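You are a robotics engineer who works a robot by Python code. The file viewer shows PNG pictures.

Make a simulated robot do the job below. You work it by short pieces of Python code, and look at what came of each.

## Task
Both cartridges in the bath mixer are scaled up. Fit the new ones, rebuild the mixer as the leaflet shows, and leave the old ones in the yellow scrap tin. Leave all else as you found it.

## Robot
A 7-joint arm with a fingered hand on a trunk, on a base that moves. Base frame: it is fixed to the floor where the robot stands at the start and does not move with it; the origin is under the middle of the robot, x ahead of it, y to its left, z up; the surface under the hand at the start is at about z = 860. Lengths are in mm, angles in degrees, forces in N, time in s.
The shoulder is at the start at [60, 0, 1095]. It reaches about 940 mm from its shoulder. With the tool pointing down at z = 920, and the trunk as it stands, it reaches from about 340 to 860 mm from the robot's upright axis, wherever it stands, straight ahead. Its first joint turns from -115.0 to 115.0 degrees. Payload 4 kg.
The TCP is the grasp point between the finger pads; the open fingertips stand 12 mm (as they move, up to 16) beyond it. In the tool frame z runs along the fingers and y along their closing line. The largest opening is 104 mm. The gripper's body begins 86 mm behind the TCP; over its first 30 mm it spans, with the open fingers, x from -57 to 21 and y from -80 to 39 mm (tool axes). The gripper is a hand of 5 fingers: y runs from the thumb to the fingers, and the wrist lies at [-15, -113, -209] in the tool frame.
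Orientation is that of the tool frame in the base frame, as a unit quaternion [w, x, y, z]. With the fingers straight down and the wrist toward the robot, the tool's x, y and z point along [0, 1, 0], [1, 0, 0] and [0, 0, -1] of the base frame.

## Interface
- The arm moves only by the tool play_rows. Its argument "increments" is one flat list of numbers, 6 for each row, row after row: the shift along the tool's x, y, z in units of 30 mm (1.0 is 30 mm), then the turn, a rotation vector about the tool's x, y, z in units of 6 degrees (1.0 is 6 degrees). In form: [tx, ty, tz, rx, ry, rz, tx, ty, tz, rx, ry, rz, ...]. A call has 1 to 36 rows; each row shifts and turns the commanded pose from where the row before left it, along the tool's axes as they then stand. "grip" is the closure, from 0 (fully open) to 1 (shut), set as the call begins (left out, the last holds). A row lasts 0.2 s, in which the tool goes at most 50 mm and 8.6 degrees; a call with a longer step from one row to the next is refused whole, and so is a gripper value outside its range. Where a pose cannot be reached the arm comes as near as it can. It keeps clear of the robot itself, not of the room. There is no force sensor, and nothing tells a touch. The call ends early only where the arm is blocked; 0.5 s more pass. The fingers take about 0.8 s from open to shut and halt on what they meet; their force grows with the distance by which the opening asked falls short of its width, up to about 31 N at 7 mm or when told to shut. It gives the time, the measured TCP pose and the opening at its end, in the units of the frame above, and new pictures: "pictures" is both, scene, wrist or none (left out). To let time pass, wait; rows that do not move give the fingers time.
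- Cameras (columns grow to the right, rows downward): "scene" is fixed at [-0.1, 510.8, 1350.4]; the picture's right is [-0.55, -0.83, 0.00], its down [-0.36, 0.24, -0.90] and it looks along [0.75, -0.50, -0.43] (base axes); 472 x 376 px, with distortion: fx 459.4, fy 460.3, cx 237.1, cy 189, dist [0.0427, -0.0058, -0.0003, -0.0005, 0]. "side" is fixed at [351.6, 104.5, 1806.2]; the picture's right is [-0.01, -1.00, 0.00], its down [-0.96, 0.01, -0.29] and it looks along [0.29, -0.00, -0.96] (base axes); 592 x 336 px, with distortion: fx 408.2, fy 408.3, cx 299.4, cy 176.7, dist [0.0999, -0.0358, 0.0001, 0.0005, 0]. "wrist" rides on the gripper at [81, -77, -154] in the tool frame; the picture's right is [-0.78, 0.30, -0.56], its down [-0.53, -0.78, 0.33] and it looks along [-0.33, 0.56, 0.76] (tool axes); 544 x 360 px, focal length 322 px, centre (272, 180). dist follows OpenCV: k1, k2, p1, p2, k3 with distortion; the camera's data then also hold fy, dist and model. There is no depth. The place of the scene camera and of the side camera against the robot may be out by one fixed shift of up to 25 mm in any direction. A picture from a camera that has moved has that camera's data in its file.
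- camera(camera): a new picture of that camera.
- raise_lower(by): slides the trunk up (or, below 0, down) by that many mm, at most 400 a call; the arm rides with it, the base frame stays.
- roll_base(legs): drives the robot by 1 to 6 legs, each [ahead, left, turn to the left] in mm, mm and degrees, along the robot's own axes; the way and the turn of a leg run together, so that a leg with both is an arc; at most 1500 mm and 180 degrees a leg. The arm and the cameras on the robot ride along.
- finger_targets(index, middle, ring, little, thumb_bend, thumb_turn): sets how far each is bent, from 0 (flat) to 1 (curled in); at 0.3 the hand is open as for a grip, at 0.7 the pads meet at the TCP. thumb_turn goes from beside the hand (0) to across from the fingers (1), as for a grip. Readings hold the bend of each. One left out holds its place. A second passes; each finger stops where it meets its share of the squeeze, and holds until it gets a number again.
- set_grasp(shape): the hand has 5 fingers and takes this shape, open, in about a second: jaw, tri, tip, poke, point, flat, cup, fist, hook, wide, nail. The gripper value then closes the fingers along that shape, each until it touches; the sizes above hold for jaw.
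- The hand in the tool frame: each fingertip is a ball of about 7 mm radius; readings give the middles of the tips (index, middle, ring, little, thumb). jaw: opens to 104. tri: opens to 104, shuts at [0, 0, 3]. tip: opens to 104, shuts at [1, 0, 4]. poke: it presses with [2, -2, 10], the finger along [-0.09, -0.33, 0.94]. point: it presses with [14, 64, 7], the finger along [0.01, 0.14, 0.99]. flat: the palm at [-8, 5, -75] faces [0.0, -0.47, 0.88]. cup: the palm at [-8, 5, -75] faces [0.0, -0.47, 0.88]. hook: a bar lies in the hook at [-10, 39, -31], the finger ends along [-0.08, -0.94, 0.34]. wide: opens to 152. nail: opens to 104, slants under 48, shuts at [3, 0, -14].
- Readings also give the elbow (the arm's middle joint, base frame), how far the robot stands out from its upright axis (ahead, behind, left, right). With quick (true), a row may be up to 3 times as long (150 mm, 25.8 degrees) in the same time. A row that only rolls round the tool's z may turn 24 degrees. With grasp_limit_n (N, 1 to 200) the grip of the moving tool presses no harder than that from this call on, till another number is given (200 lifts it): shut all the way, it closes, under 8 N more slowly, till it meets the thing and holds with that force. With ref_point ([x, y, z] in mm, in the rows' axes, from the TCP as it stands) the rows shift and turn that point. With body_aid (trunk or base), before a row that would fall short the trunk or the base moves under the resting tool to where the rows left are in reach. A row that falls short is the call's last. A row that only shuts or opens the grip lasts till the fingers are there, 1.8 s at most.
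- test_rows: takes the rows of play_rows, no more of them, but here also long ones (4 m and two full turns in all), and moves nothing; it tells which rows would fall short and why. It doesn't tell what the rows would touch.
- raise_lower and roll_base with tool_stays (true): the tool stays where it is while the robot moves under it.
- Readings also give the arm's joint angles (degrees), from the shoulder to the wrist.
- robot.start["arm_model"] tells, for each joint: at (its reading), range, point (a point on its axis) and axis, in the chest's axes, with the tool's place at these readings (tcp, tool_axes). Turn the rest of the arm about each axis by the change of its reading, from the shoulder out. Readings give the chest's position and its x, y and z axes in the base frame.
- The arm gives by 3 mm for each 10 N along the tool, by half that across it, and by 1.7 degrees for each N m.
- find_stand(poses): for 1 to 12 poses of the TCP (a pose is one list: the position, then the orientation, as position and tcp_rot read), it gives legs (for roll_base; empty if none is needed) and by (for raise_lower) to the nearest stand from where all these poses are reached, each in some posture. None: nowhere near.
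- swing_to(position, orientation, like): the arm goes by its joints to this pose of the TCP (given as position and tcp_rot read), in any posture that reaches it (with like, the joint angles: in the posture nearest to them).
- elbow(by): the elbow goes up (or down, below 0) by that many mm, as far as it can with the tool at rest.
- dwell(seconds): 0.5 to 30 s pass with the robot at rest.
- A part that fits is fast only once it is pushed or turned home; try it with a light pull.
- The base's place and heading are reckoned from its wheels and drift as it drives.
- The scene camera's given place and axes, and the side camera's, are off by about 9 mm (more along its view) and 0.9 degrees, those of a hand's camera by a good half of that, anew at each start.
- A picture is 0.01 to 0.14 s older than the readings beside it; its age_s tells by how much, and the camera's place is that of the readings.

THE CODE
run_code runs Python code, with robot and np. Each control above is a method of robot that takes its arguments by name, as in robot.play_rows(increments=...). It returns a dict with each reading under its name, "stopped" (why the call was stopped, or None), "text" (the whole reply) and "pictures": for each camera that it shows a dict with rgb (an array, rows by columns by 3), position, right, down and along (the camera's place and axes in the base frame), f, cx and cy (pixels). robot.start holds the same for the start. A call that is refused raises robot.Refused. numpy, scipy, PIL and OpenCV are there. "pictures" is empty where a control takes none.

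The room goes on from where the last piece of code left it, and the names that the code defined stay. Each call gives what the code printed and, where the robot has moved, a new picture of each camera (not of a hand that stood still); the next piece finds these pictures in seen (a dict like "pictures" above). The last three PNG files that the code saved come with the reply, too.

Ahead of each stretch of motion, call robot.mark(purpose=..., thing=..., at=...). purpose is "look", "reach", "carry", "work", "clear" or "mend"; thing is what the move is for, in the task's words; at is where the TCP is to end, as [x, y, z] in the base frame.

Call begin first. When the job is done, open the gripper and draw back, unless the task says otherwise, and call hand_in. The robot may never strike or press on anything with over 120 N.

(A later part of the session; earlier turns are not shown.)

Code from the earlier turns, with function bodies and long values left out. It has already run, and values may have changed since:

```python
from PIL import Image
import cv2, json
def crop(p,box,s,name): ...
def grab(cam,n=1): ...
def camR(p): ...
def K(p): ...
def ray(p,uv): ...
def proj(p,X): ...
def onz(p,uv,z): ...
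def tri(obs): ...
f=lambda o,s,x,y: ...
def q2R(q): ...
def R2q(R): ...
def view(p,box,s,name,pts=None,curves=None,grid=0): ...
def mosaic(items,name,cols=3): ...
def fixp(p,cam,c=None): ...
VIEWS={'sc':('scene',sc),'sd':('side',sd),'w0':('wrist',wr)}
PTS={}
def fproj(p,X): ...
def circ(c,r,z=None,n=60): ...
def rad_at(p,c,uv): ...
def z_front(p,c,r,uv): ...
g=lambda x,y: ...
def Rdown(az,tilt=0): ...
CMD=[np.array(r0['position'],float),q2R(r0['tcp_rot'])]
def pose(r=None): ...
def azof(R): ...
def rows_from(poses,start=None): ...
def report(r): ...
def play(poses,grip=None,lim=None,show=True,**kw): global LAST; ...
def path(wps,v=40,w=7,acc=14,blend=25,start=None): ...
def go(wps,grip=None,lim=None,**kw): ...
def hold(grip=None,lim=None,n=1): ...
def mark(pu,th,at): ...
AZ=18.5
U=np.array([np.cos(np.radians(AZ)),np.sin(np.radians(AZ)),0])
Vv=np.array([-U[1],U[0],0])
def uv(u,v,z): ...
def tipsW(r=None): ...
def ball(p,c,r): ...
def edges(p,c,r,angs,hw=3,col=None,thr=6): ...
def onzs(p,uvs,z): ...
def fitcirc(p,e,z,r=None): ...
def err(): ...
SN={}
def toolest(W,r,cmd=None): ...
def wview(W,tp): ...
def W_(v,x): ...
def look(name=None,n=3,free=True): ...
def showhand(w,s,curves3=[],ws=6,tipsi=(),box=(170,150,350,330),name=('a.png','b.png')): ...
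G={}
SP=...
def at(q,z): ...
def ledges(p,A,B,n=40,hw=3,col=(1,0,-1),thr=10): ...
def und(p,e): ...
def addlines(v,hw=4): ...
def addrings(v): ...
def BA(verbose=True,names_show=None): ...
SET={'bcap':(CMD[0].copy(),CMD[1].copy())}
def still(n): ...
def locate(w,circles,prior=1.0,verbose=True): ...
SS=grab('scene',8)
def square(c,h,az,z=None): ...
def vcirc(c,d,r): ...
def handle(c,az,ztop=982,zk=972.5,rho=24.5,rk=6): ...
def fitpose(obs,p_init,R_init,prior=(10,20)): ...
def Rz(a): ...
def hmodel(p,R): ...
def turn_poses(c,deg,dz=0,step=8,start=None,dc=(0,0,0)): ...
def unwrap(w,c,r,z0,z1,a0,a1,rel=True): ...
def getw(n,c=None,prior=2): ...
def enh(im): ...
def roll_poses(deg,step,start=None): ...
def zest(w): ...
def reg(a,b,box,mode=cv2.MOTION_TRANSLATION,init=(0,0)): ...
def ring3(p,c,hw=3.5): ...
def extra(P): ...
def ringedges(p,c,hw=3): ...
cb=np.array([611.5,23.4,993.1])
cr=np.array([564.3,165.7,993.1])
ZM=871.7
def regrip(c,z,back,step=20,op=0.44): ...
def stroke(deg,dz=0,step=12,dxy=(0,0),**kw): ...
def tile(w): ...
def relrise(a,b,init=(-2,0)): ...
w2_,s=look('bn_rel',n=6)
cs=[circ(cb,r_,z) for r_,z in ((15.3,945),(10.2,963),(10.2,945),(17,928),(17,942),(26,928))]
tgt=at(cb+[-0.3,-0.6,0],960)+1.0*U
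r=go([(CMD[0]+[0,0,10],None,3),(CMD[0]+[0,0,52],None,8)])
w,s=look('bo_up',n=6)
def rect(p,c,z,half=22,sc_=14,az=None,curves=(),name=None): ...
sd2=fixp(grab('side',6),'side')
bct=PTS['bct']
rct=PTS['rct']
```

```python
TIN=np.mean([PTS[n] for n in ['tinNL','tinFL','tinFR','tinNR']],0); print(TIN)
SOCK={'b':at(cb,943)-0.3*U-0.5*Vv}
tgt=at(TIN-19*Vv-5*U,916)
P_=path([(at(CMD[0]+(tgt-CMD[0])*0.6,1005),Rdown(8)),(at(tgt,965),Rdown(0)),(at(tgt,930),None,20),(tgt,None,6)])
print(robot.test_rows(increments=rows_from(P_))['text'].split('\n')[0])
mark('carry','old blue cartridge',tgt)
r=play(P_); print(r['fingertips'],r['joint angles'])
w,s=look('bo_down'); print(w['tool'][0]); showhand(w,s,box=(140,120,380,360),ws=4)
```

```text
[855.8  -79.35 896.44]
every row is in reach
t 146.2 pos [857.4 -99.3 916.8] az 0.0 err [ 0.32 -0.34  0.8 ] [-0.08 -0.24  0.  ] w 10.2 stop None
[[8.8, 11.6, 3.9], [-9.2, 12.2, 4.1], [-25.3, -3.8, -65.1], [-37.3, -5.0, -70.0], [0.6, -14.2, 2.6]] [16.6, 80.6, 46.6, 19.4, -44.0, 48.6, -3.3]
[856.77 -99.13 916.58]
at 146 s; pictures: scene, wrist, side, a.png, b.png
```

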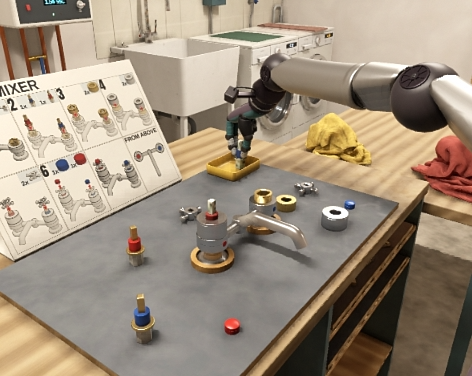

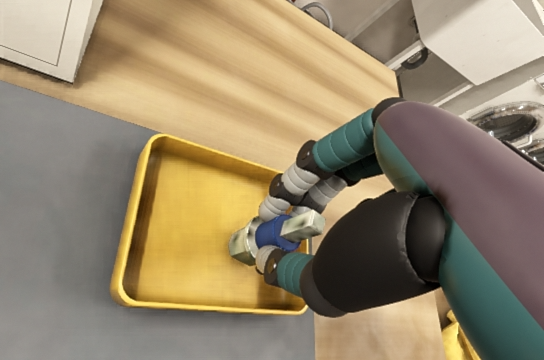

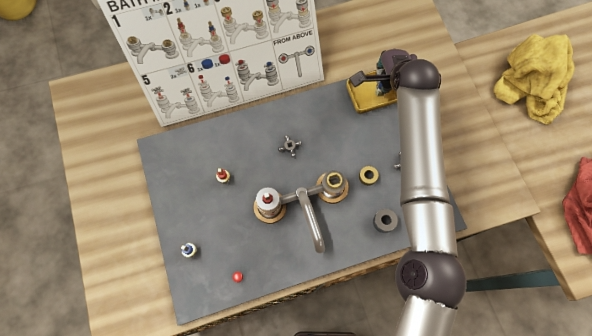

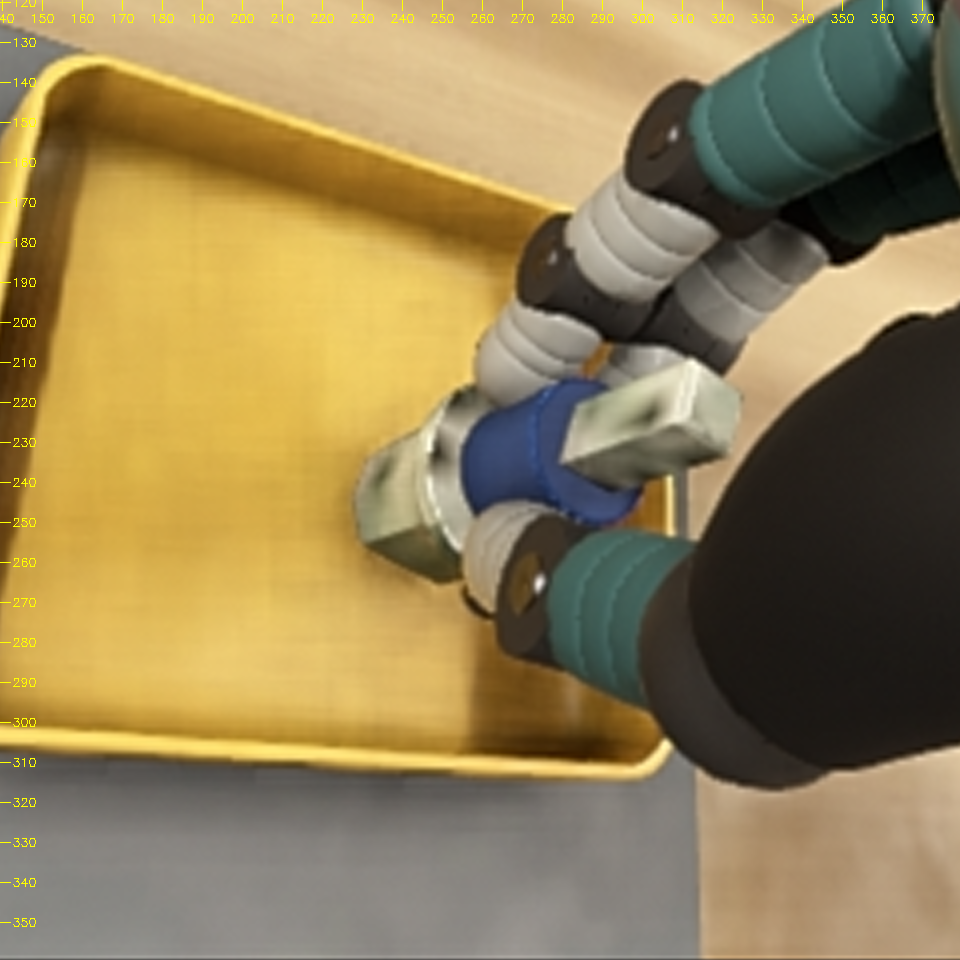

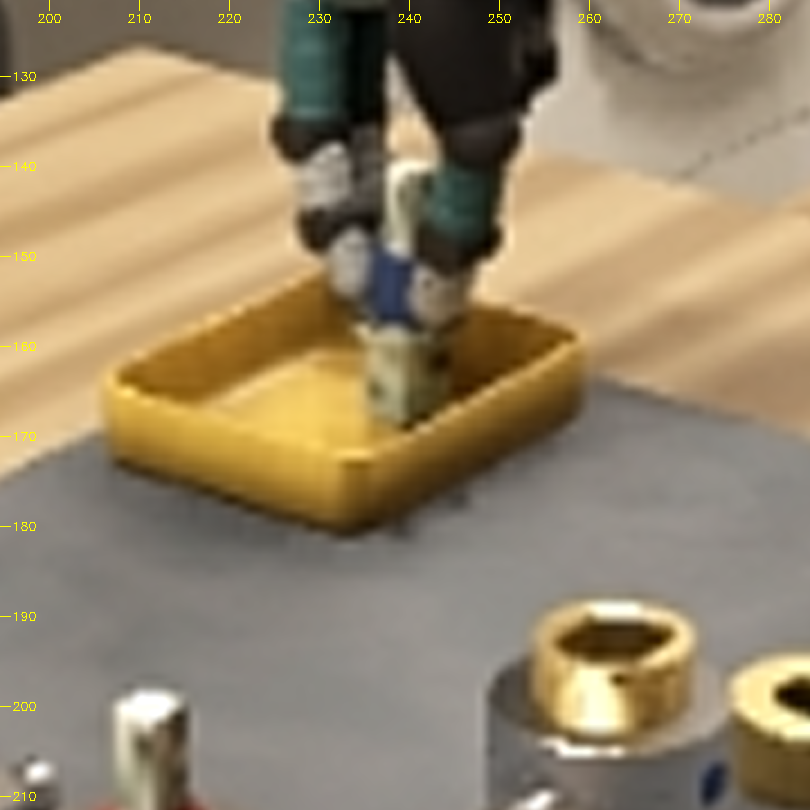

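```python
mark('clear','old blue cartridge',at(CMD[0],975))
play([(CMD[0]-[0,0,0.8],CMD[1])]*5,grip=0.62)
w,s=look('bo_rel',free=False); showhand(w,s,box=(140,120,380,360),ws=4,name=('c.png','b.png'))
tgt=at(cr,946)+0.8*U
mark('reach','red sleeve',tgt)
P_=path([(at(CMD[0],975),None,22),(at(CMD[0]+(tgt-CMD[0])*0.2,1025),Rdown(5)),(at(tgt,1020),Rdown(AZ)),(at(tgt,970),None,22),(tgt,None,10)])
play(P_[:5],show=False); r=play(P_[5:],grip=0.33); print(r['fingertips'])
w,s=look('rs_pre'); print(w['tool'][0])
showhand(w,s,[circ(cr,25,955),circ(cr,25,928)],box=(170,140,370,340),ws=5)
```

```text
t 148.1 pos [857.1 -99.4 914.5] az 0.0 err [ 0.02 -0.44 -0.7 ] [-0.08 -0.24  0.  ] w 38.9 stop None
t 153.1 pos [563.  167.3 945. ] az 18.6 err [-2.06  1.35 -1.  ] [-0.09  0.07  0.05] w 70.7 stop None
[[8.7, 41.7, 4.5], [-8.5, 41.2, 3.6], [-25.5, -6.6, -55.1], [-36.1, -9.0, -62.1], [-0.1, -43.3, 2.8]]
[563.73 166.41 945.73]
at 153 s; pictures: scene, wrist, side, c.png, a.png, b.png
```

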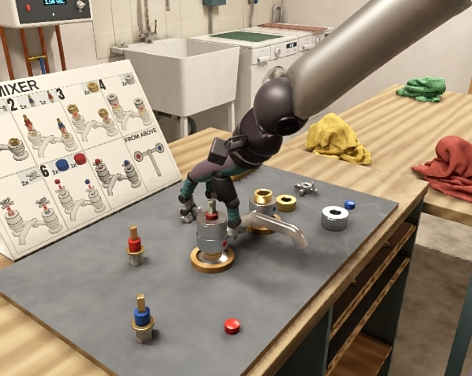

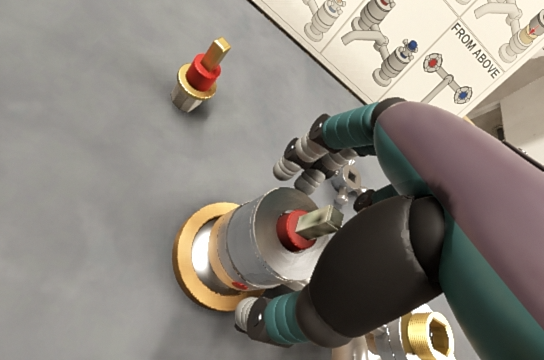

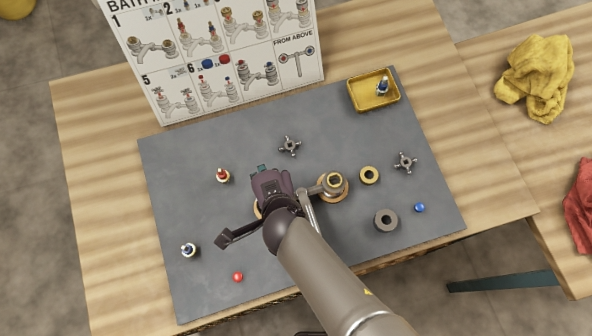

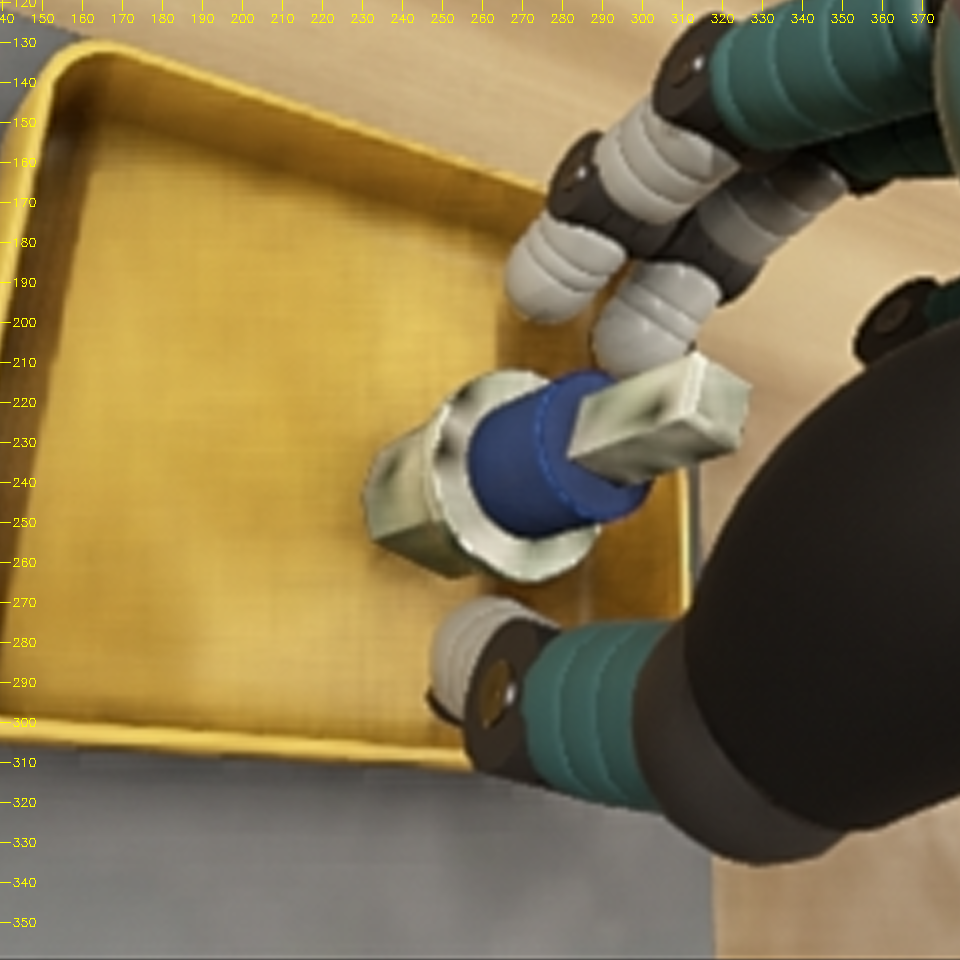

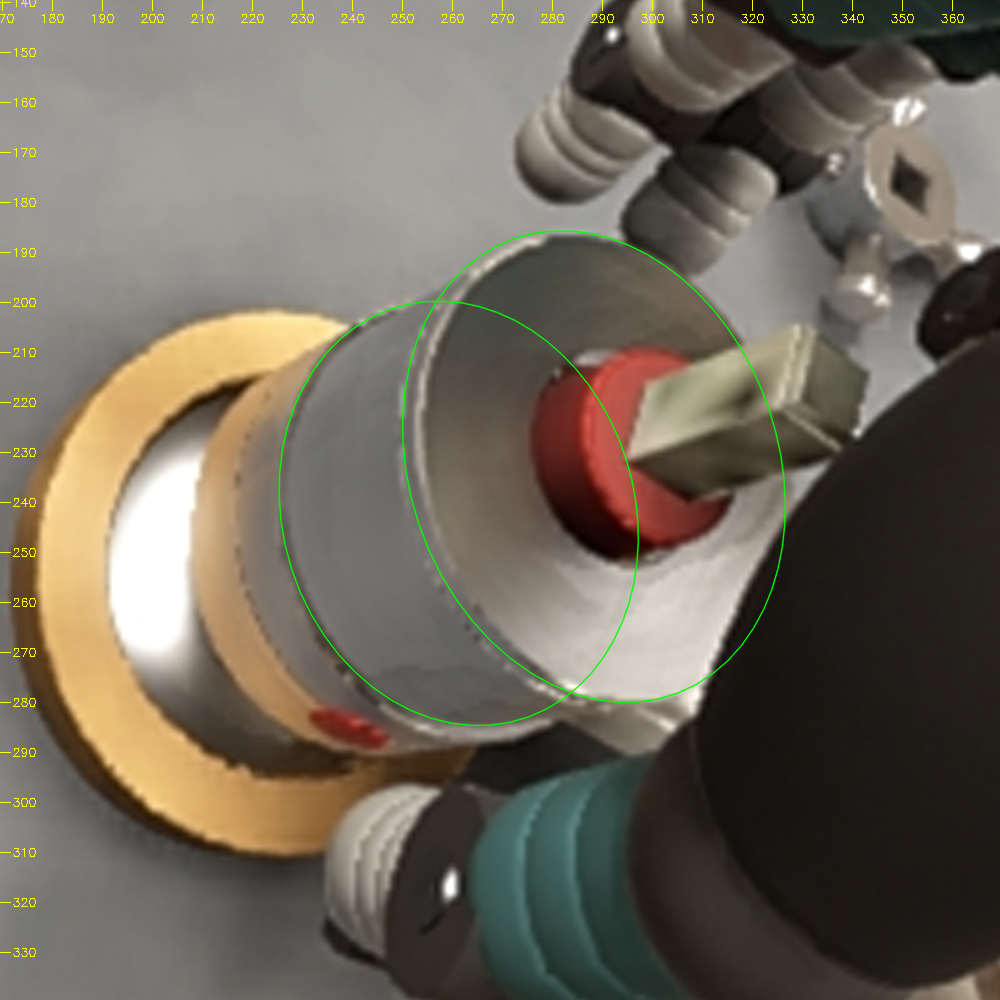

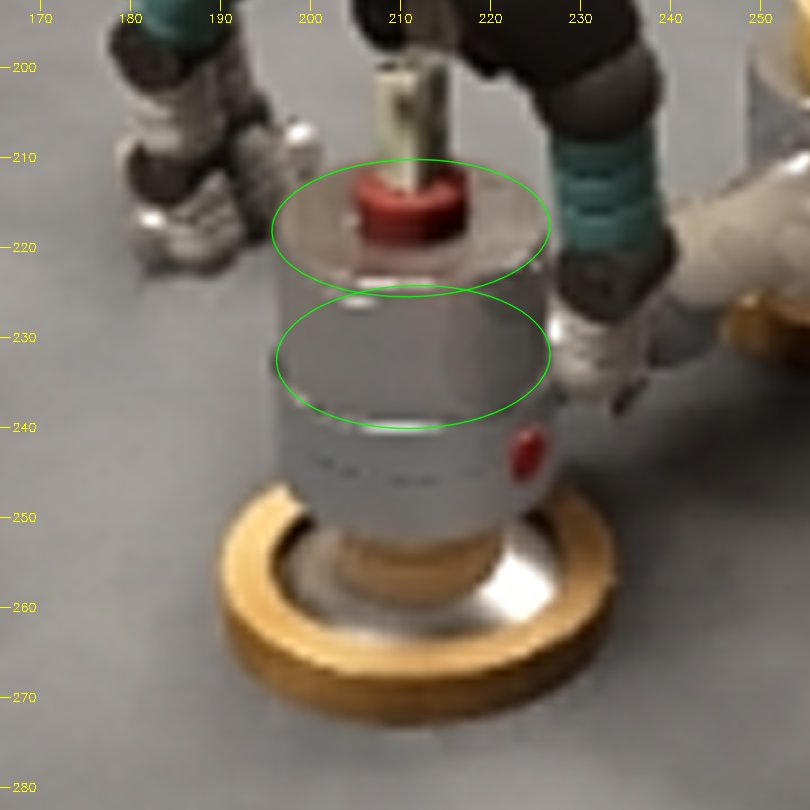

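```python
r=play([(CMD[0]-1.2*Vv,CMD[1])]*5,grip=1,lim=15); print(r['fingertips'])
G['rshroud']=(CMD[0].copy(),CMD[1].copy()); w0_,s=look('rs_grip',free=False)
tgt=at(SP['rshroud'],889.5)
mark('carry','red sleeve',tgt)
r=go([(at(CMD[0],956),None,4),(at(CMD[0],985),None,12),(at(CMD[0],1028),None,25),(at(CMD[0]+(tgt-CMD[0])*0.65,1025),None),(at(tgt,950),None),(at(tgt,902),None,22),(tgt,None,7)],blend=15); print(r['fingertips'])
w,s=look('rs_down'); print(w['tool'][0])
Image.fromarray(np.hstack([view(x,(210,160,340,300),5,None,grid=10) for x in (w0_,w)])).save('c.png')
showhand(w,s,box=(170,140,370,340),ws=5)
```

```text
t 154.6 pos [565.8 165.6 946. ] az 18.6 err [0.36 0.78 0.  ] [-0.19  0.13  0.05] w 42.1 stop None
[[8.8, 26.8, 3.5], [-7.8, 27.3, 4.0], [-25.1, -6.3, -57.6], [-35.7, -8.5, -63.4], [0.1, -31.6, 2.9]]
t 158.8 pos [434.9 154.8 889.7] az 18.6 err [-1.1   0.61  0.2 ] [0.07 0.09 0.05] w 39.6 stop None
[[9.0, 25.0, 4.6], [-9.5, 25.0, 3.8], [-25.1, -4.4, -65.7], [-37.2, -6.4, -70.3], [-0.6, -31.6, 3.4]]
[435.05 154.54 889.84]
at 159 s; pictures: scene, wrist, side, c.png, a.png, b.png
```

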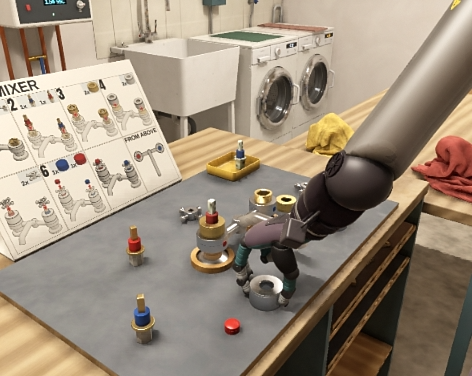

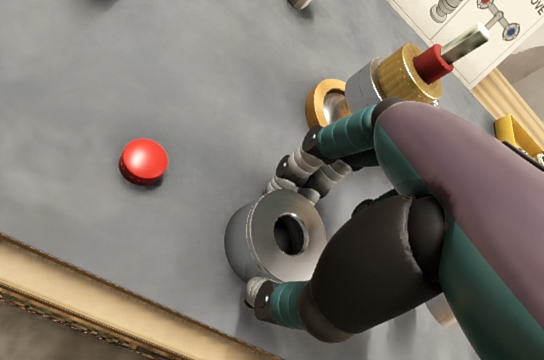

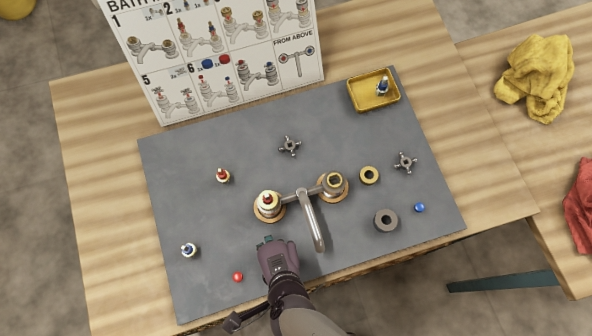

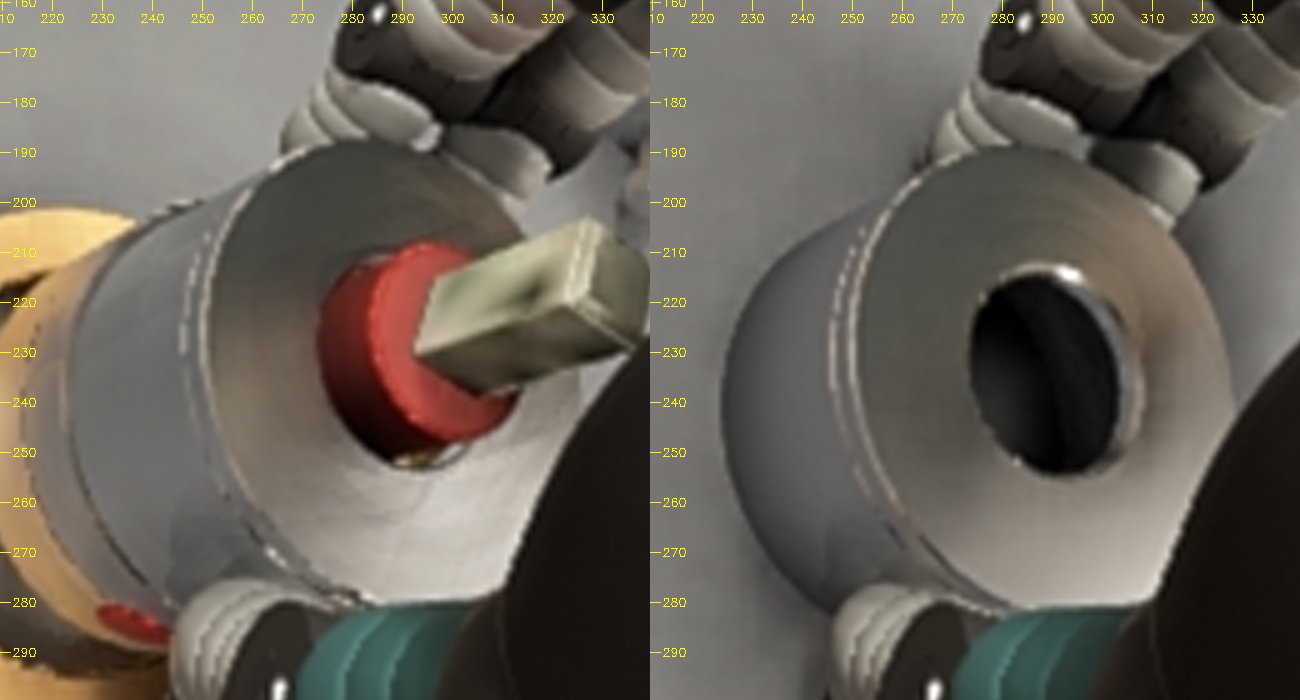

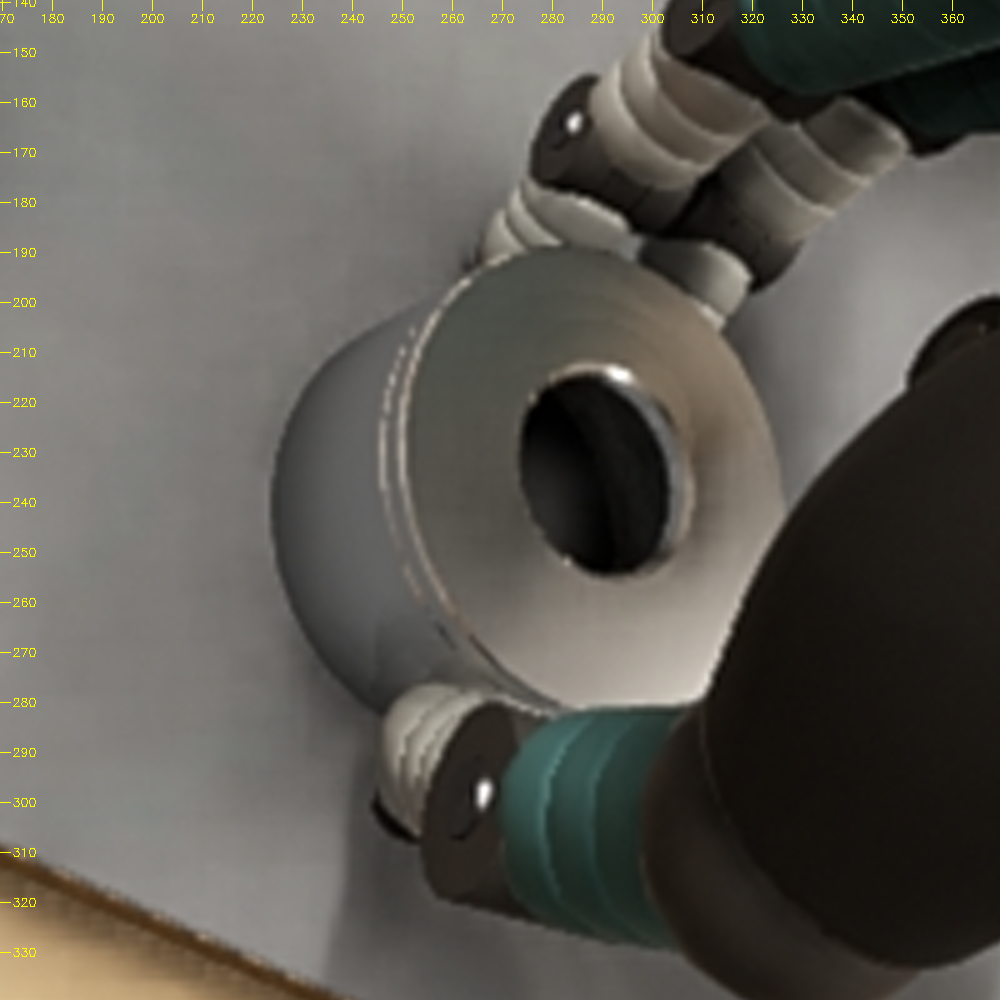

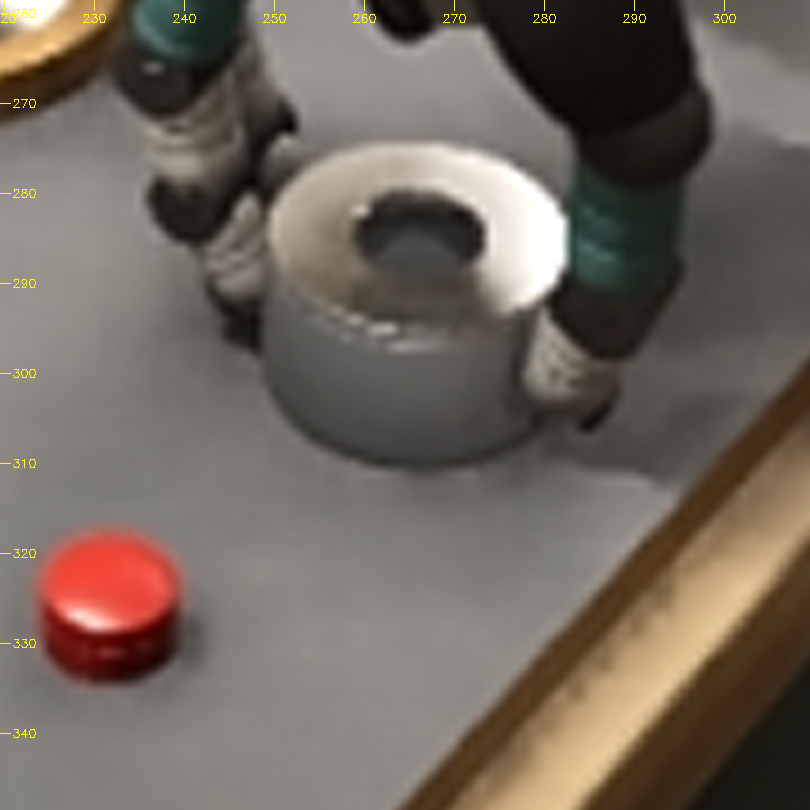

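```python
mark('clear','red sleeve',at(CMD[0],940))
hold(grip=0.36); SET['rshroud']=(CMD[0].copy(),CMD[1].copy()); look('rs_rel')
cR=cr+[0.4,-0.9,0]
tgt=at(cR,945.3)
P_=path([(at(CMD[0],945),None,22),(at(CMD[0]+(tgt-CMD[0])*0.2,1015),Rdown(-15)),(at(tgt,1018),Rdown(-100)),(at(tgt,975),Rdown(-121.5),22),(tgt,None,10)],w=8)
print(len(P_),robot.test_rows(increments=rows_from(P_[:30]+P_[-1:]))['text'].split('\n')[0])
mark('reach','red brass nut',tgt)
r=play(P_,grip=0.40); print(r['joint angles'],r['elbow'],r['text'].split('joints allow')[1].split('\n')[0])
print(robot.test_rows(increments=rows_from(roll_poses(282,12)))['text'].split('\n')[0])
w,s=look('rn_pre'); print(w['tool'][0])
showhand(w,s,[circ(cr,20.8,949.5),circ(cr,20.8,929)],box=(170,140,370,340),ws=5)
```

```text
t 160.9 pos [436.1 153.  888.9] az 18.6 err [ 0.1  -1.19 -0.6 ] [0.07 0.09 0.05] w 66.9 stop None
25 every row is in reach
t 166.4 pos [563.6 165.4 946.6] az -121.3 err [-1.1  0.6  1.3] [-0.11  0.03  0.18] w 62.2 stop None
[-25.9, 55.6, 0.7, 57.5, -19.6, 99.0, 150.3] [320.5, 126.7, 1293.8]  a turn about the tool's z of: [40.0, -330.0]
every row is in reach
[562.83 166.48 945.68]
at 166 s; pictures: scene, wrist, side, a.png, b.png
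```

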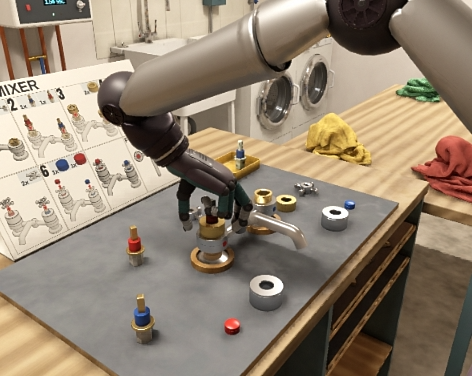

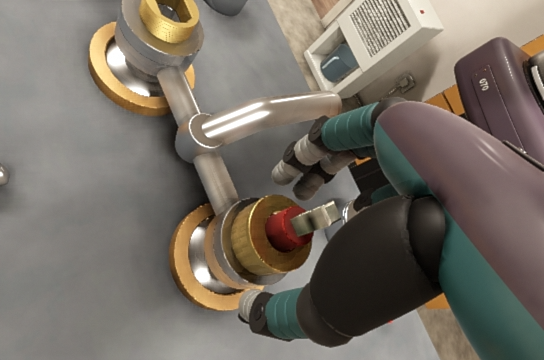

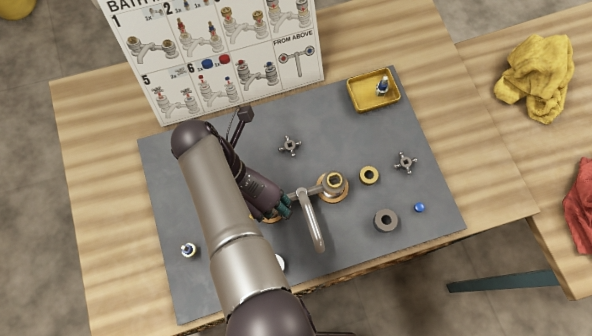

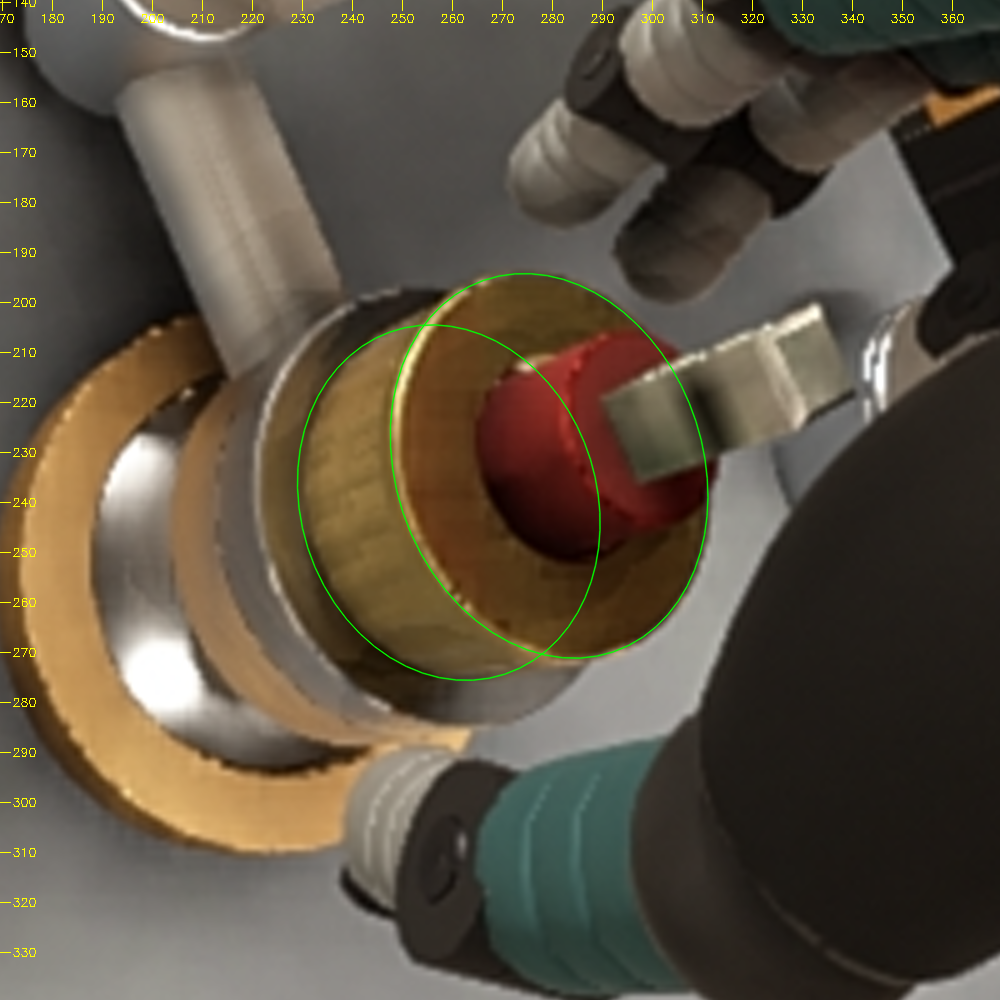

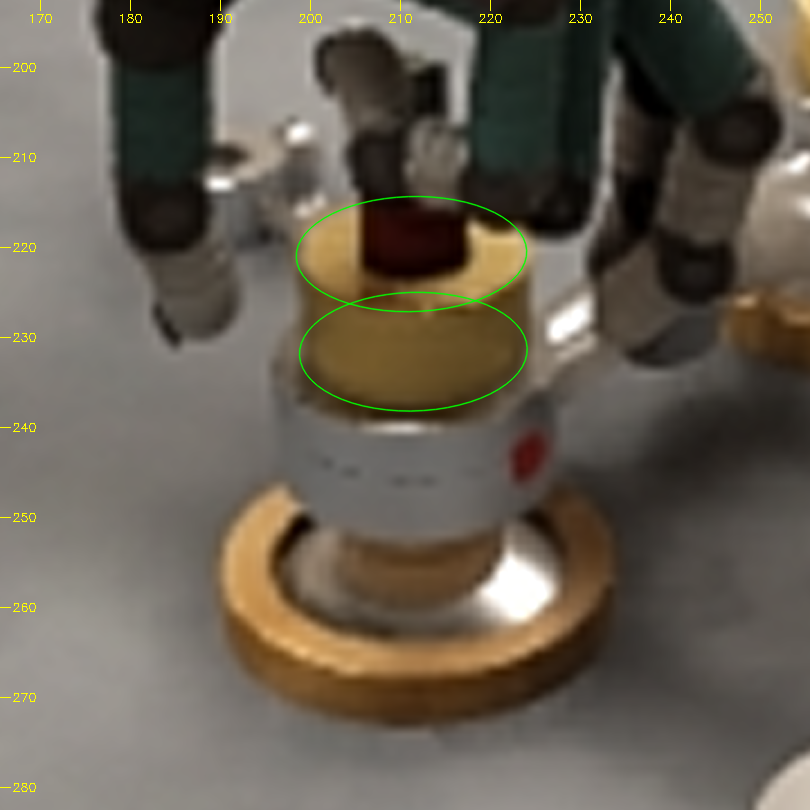

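```python
mark('work','red brass nut',CMD[0])
hold(grip=1,lim=28)
P_=[(CMD[0]+[0,0,0.8],CMD[1])]; P_+=roll_poses(21,6,start=P_[-1])[:-1]; 
rest=282-(azof(P_[-1][1])-azof(CMD[1])); P_+=roll_poses(rest,12,start=P_[-1])
r=play(P_); print(r['joint angles'],r['elbow'],r['fingertips'])
w,s=look('rn_t1',free=False); print(zest(w)-CMD[0][2]); showhand(w,s,[circ(cr,20.8,951),circ(cr,20.8,930)],box=(170,140,370,340),ws=5)
```

```text
t 168.5 pos [563.6 165.4 946.6] az -121.3 err [-1.1  0.6  1.3] [-0.11  0.03  0.18] w 29.4 stop None
t 174.7 pos [565.1 167.2 947.5] az 160.6 err [0.4 2.4 1.4] [0.21 0.29 0.12] w 28.7 stop None
[12.1, 80.5, 83.1, 50.2, -45.6, 109.8, -116.9] [395.5, -71.9, 1152.0] [[9.3, 22.7, 4.9], [-10.0, 20.7, 3.2], [-25.9, -4.8, -65.1], [-37.2, -5.7, -71.2], [-1.1, -25.0, 3.0]]
0.700840799423986
at 175 s; pictures: scene, wrist, side, a.png, b.png
```

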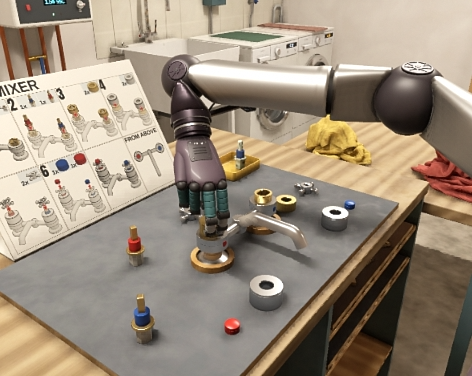

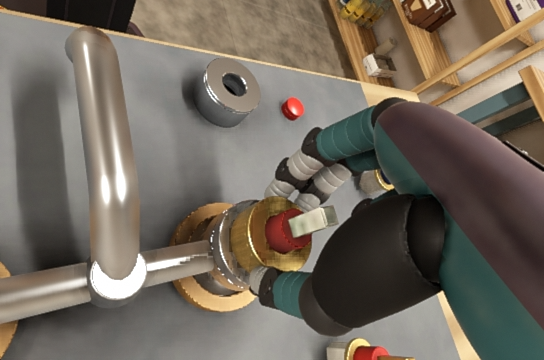

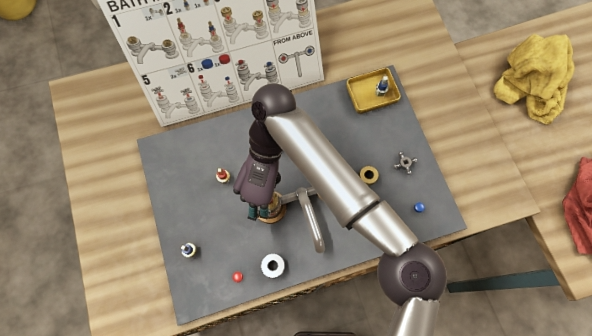

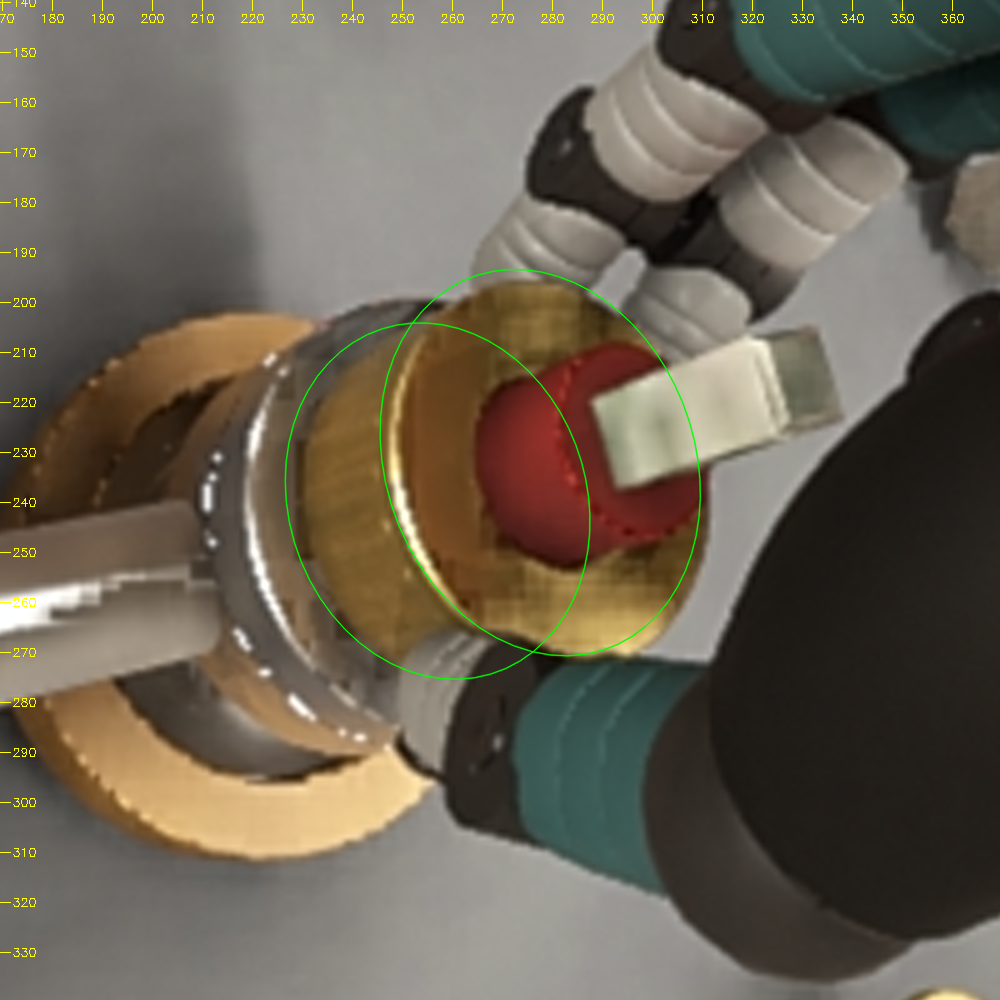

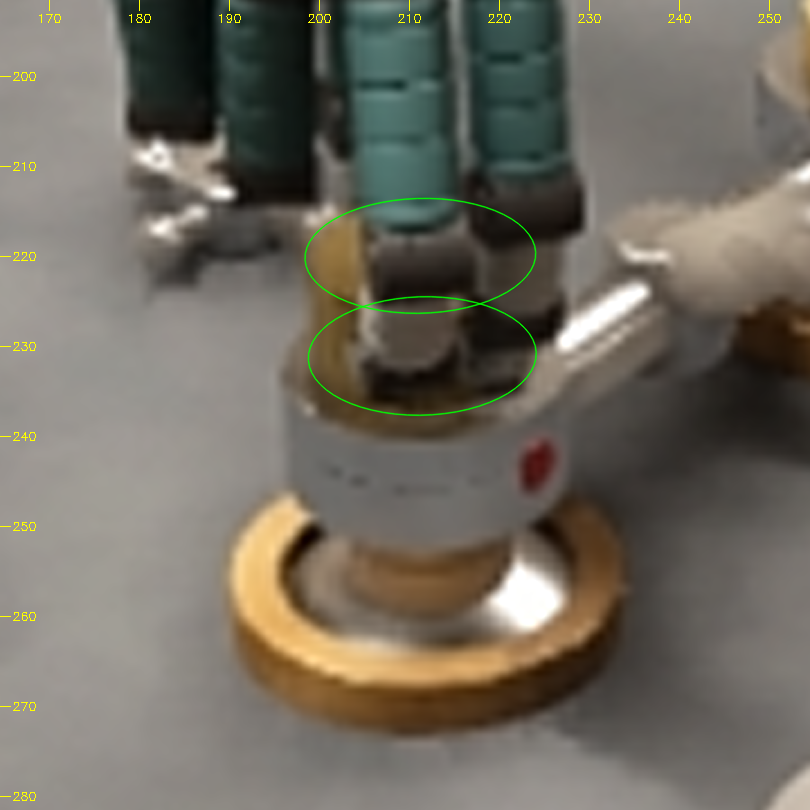

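```python
def okrows(P_):
    t=robot.test_rows(increments=rows_from(P_[:36]))['text']
    if not t.startswith('every row'): print(t); raise RuntimeError('reach')
def regrip(c,z,back,step=20,op=0.44):
    p1=at(c,z); P_=[(p1,CMD[1])]*3; P_+=roll_poses(back,step,start=P_[-1]); okrows(P_); return play(P_,grip=op)
def stroke(deg,dz=0,step=12,dxy=(0,0),**kw):
    P_=[(CMD[0]+[dxy[0],dxy[1],dz],CMD[1])] if (dz or dxy!=(0,0)) else []
    P_+=roll_poses(deg,step,start=P_[-1] if P_ else None); okrows(P_); return play(P_,**kw)
ims=[tile(SN['rn_t1'][0])]
for k,z in ((2,946.6),(3,947.9)):
    regrip(cR,z,-282); hold(grip=1,lim=25); r=stroke(282,dz=1.0); print(r['joint angles'])
    w,s=look(f'rn_t{k}',free=False); print(zest(w)-CMD[0][2],relrise(SN[f'rn_t{k-1}'][0],w,init=(0,0))); ims.append(tile(w))
Image.fromarray(np.hstack(ims)).save('c.png'); showhand(w,s,[circ(cr,20.8,953.5),circ(cr,20.8,932.5)],box=(170,140,370,340),ws=5)
```

```text
t 180.2 pos [565.1 166.5 946.1] az -121.6 err [ 0.4  1.7 -0.5] [-0.36 -0.02 -0.08] w 57.8 stop None
t 182.1 pos [563.9 165.4 946.4] az -121.6 err [-0.8  0.6 -0.2] [-0.33  0.09 -0.08] w 29.5 stop None
t 187.9 pos [564.1 164.5 947.5] az 160.5 err [-0.6 -0.3 -0.1] [ 0.07 -0.09 -0.04] w 28.6 stop None
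[12.3, 78.4, 78.7, 51.1, -41.9, 107.7, -118.3]
-0.782155340288682 (array([-1.04,  1.4 ]), (array([3.26, 0.98]), 0.884), (array([2.22, 2.38]), 0.987))
t 193.3 pos [564.1 165.1 947.7] az -121.7 err [-0.6  0.3 -0.2] [ 0.08 -0.14 -0.19] w 58.0 stop None
t 195.1 pos [563.8 165.1 947.2] az -121.7 err [-0.9  0.3 -0.7] [ 0.11 -0.03 -0.19] w 32.4 stop None
t 201.0 pos [563.8 166.  948.5] az 160.5 err [-0.9  1.2 -0.4] [ 0.03  0.16 -0.04] w 28.7 stop None
[11.8, 77.2, 76.5, 50.7, -39.7, 107.6, -119.0]
-0.5439116240155499 (array([-1.55,  0.3 ]), (array([-1.15, -0.41]), 0.94), (array([-2.7 , -0.12]), 0.973))
at 201 s; pictures: scene, wrist, side, c.png, a.png, b.png
```

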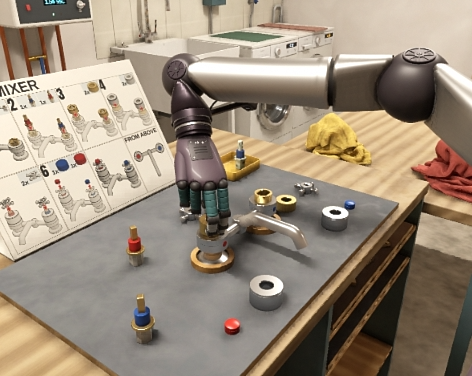

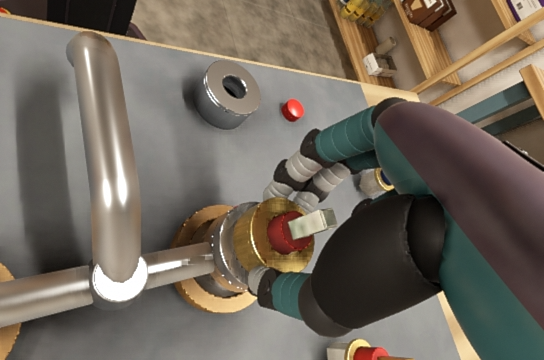

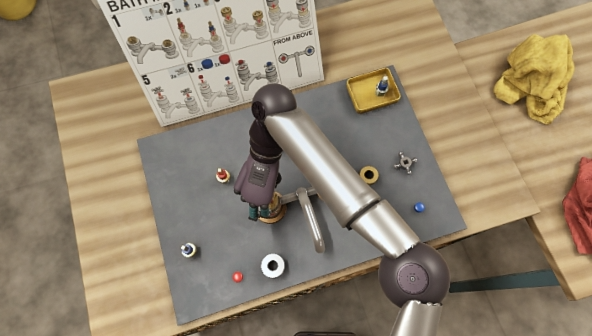

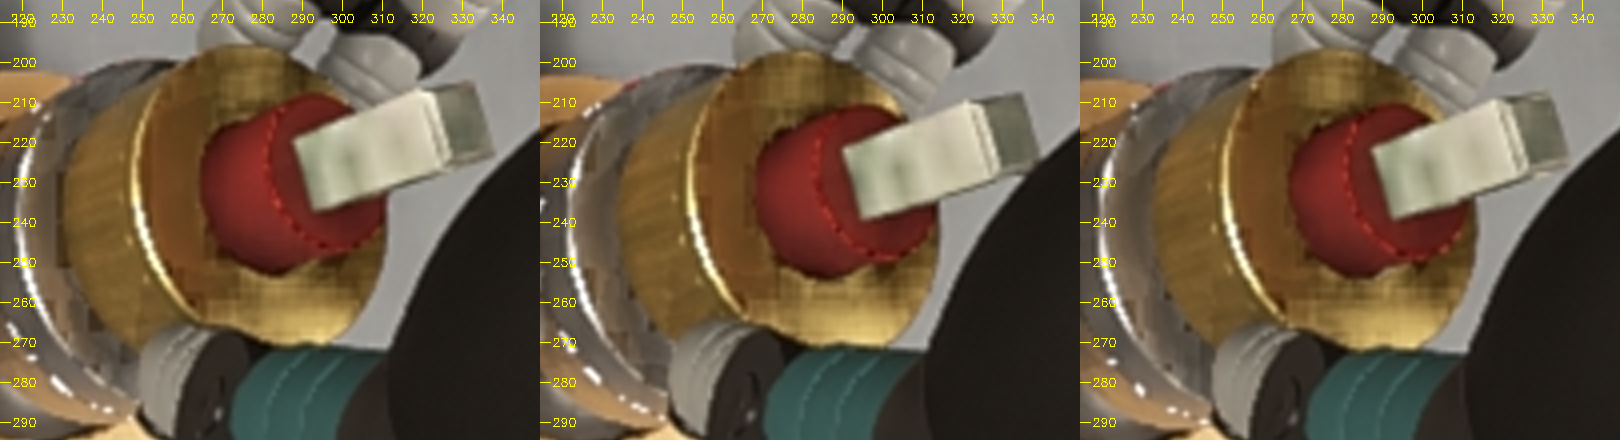

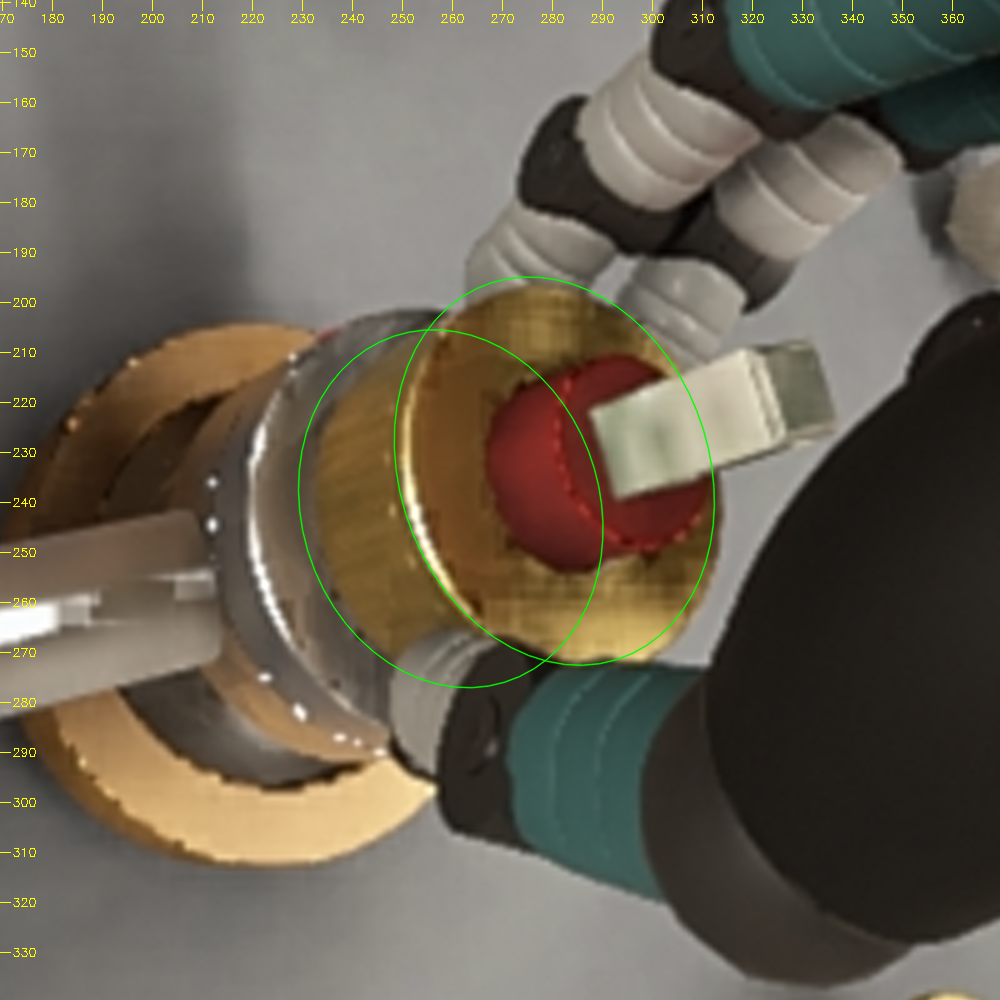

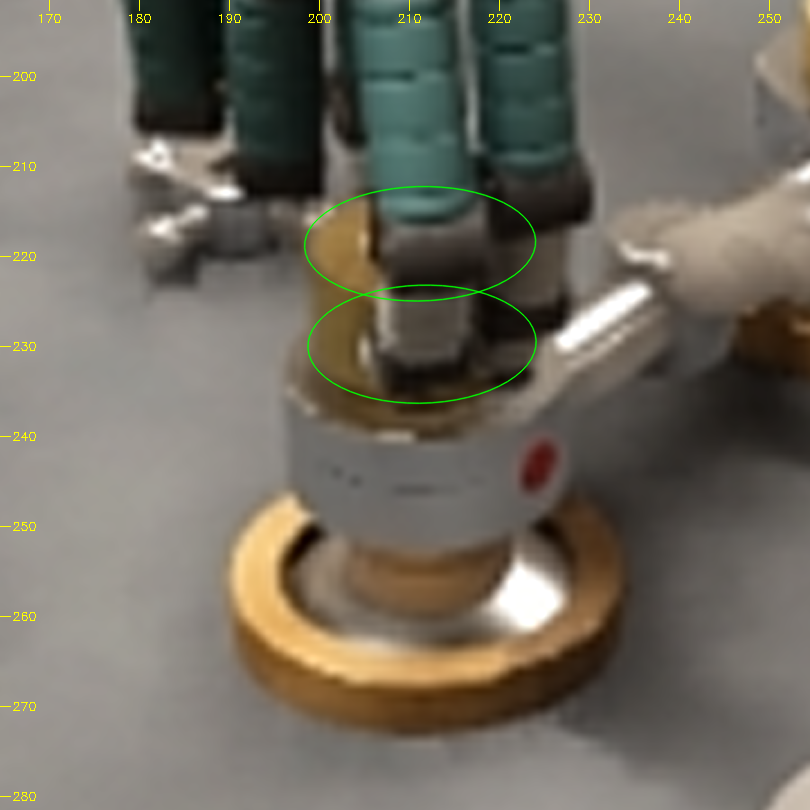

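```python
regrip(cR,949.2,-282); hold(grip=1,lim=25); r=stroke(282,dz=4.0); print(r['joint angles'])
w,s=look('rn_t4',free=False); print(zest(w)-CMD[0][2],relrise(SN['rn_t3'][0],w,init=(-1,0))); ims=ims[1:]+[tile(w)]
Image.fromarray(np.hstack(ims)).save('c.png'); showhand(w,s,[circ(cr,20.8,957),circ(cr,20.8,936)],box=(170,140,370,340),ws=5)
```

```text
t 206.5 pos [565.6 164.8 949. ] az -121.9 err [ 0.9  0.  -0.2] [-0.28 -0.16 -0.44] w 59.3 stop None
t 208.4 pos [565.6 165.1 948.8] az -121.6 err [ 0.9  0.3 -0.4] [-0.11  0.03 -0.08] w 31.2 stop None
t 214.2 pos [564.9 165.7 952.8] az 160.4 err [ 0.2  0.9 -0.4] [ 0.37  0.26 -0.13] w 31.4 stop None
[11.6, 76.6, 75.8, 50.2, -38.7, 107.7, -119.4]
-0.6434936410764749 (array([-4.1,  0.6]), (array([-0.94, -0.28]), 0.957), (array([-5.05,  0.31]), 0.961))
at 214 s; pictures: scene, wrist, side, c.png, a.png, b.png
```

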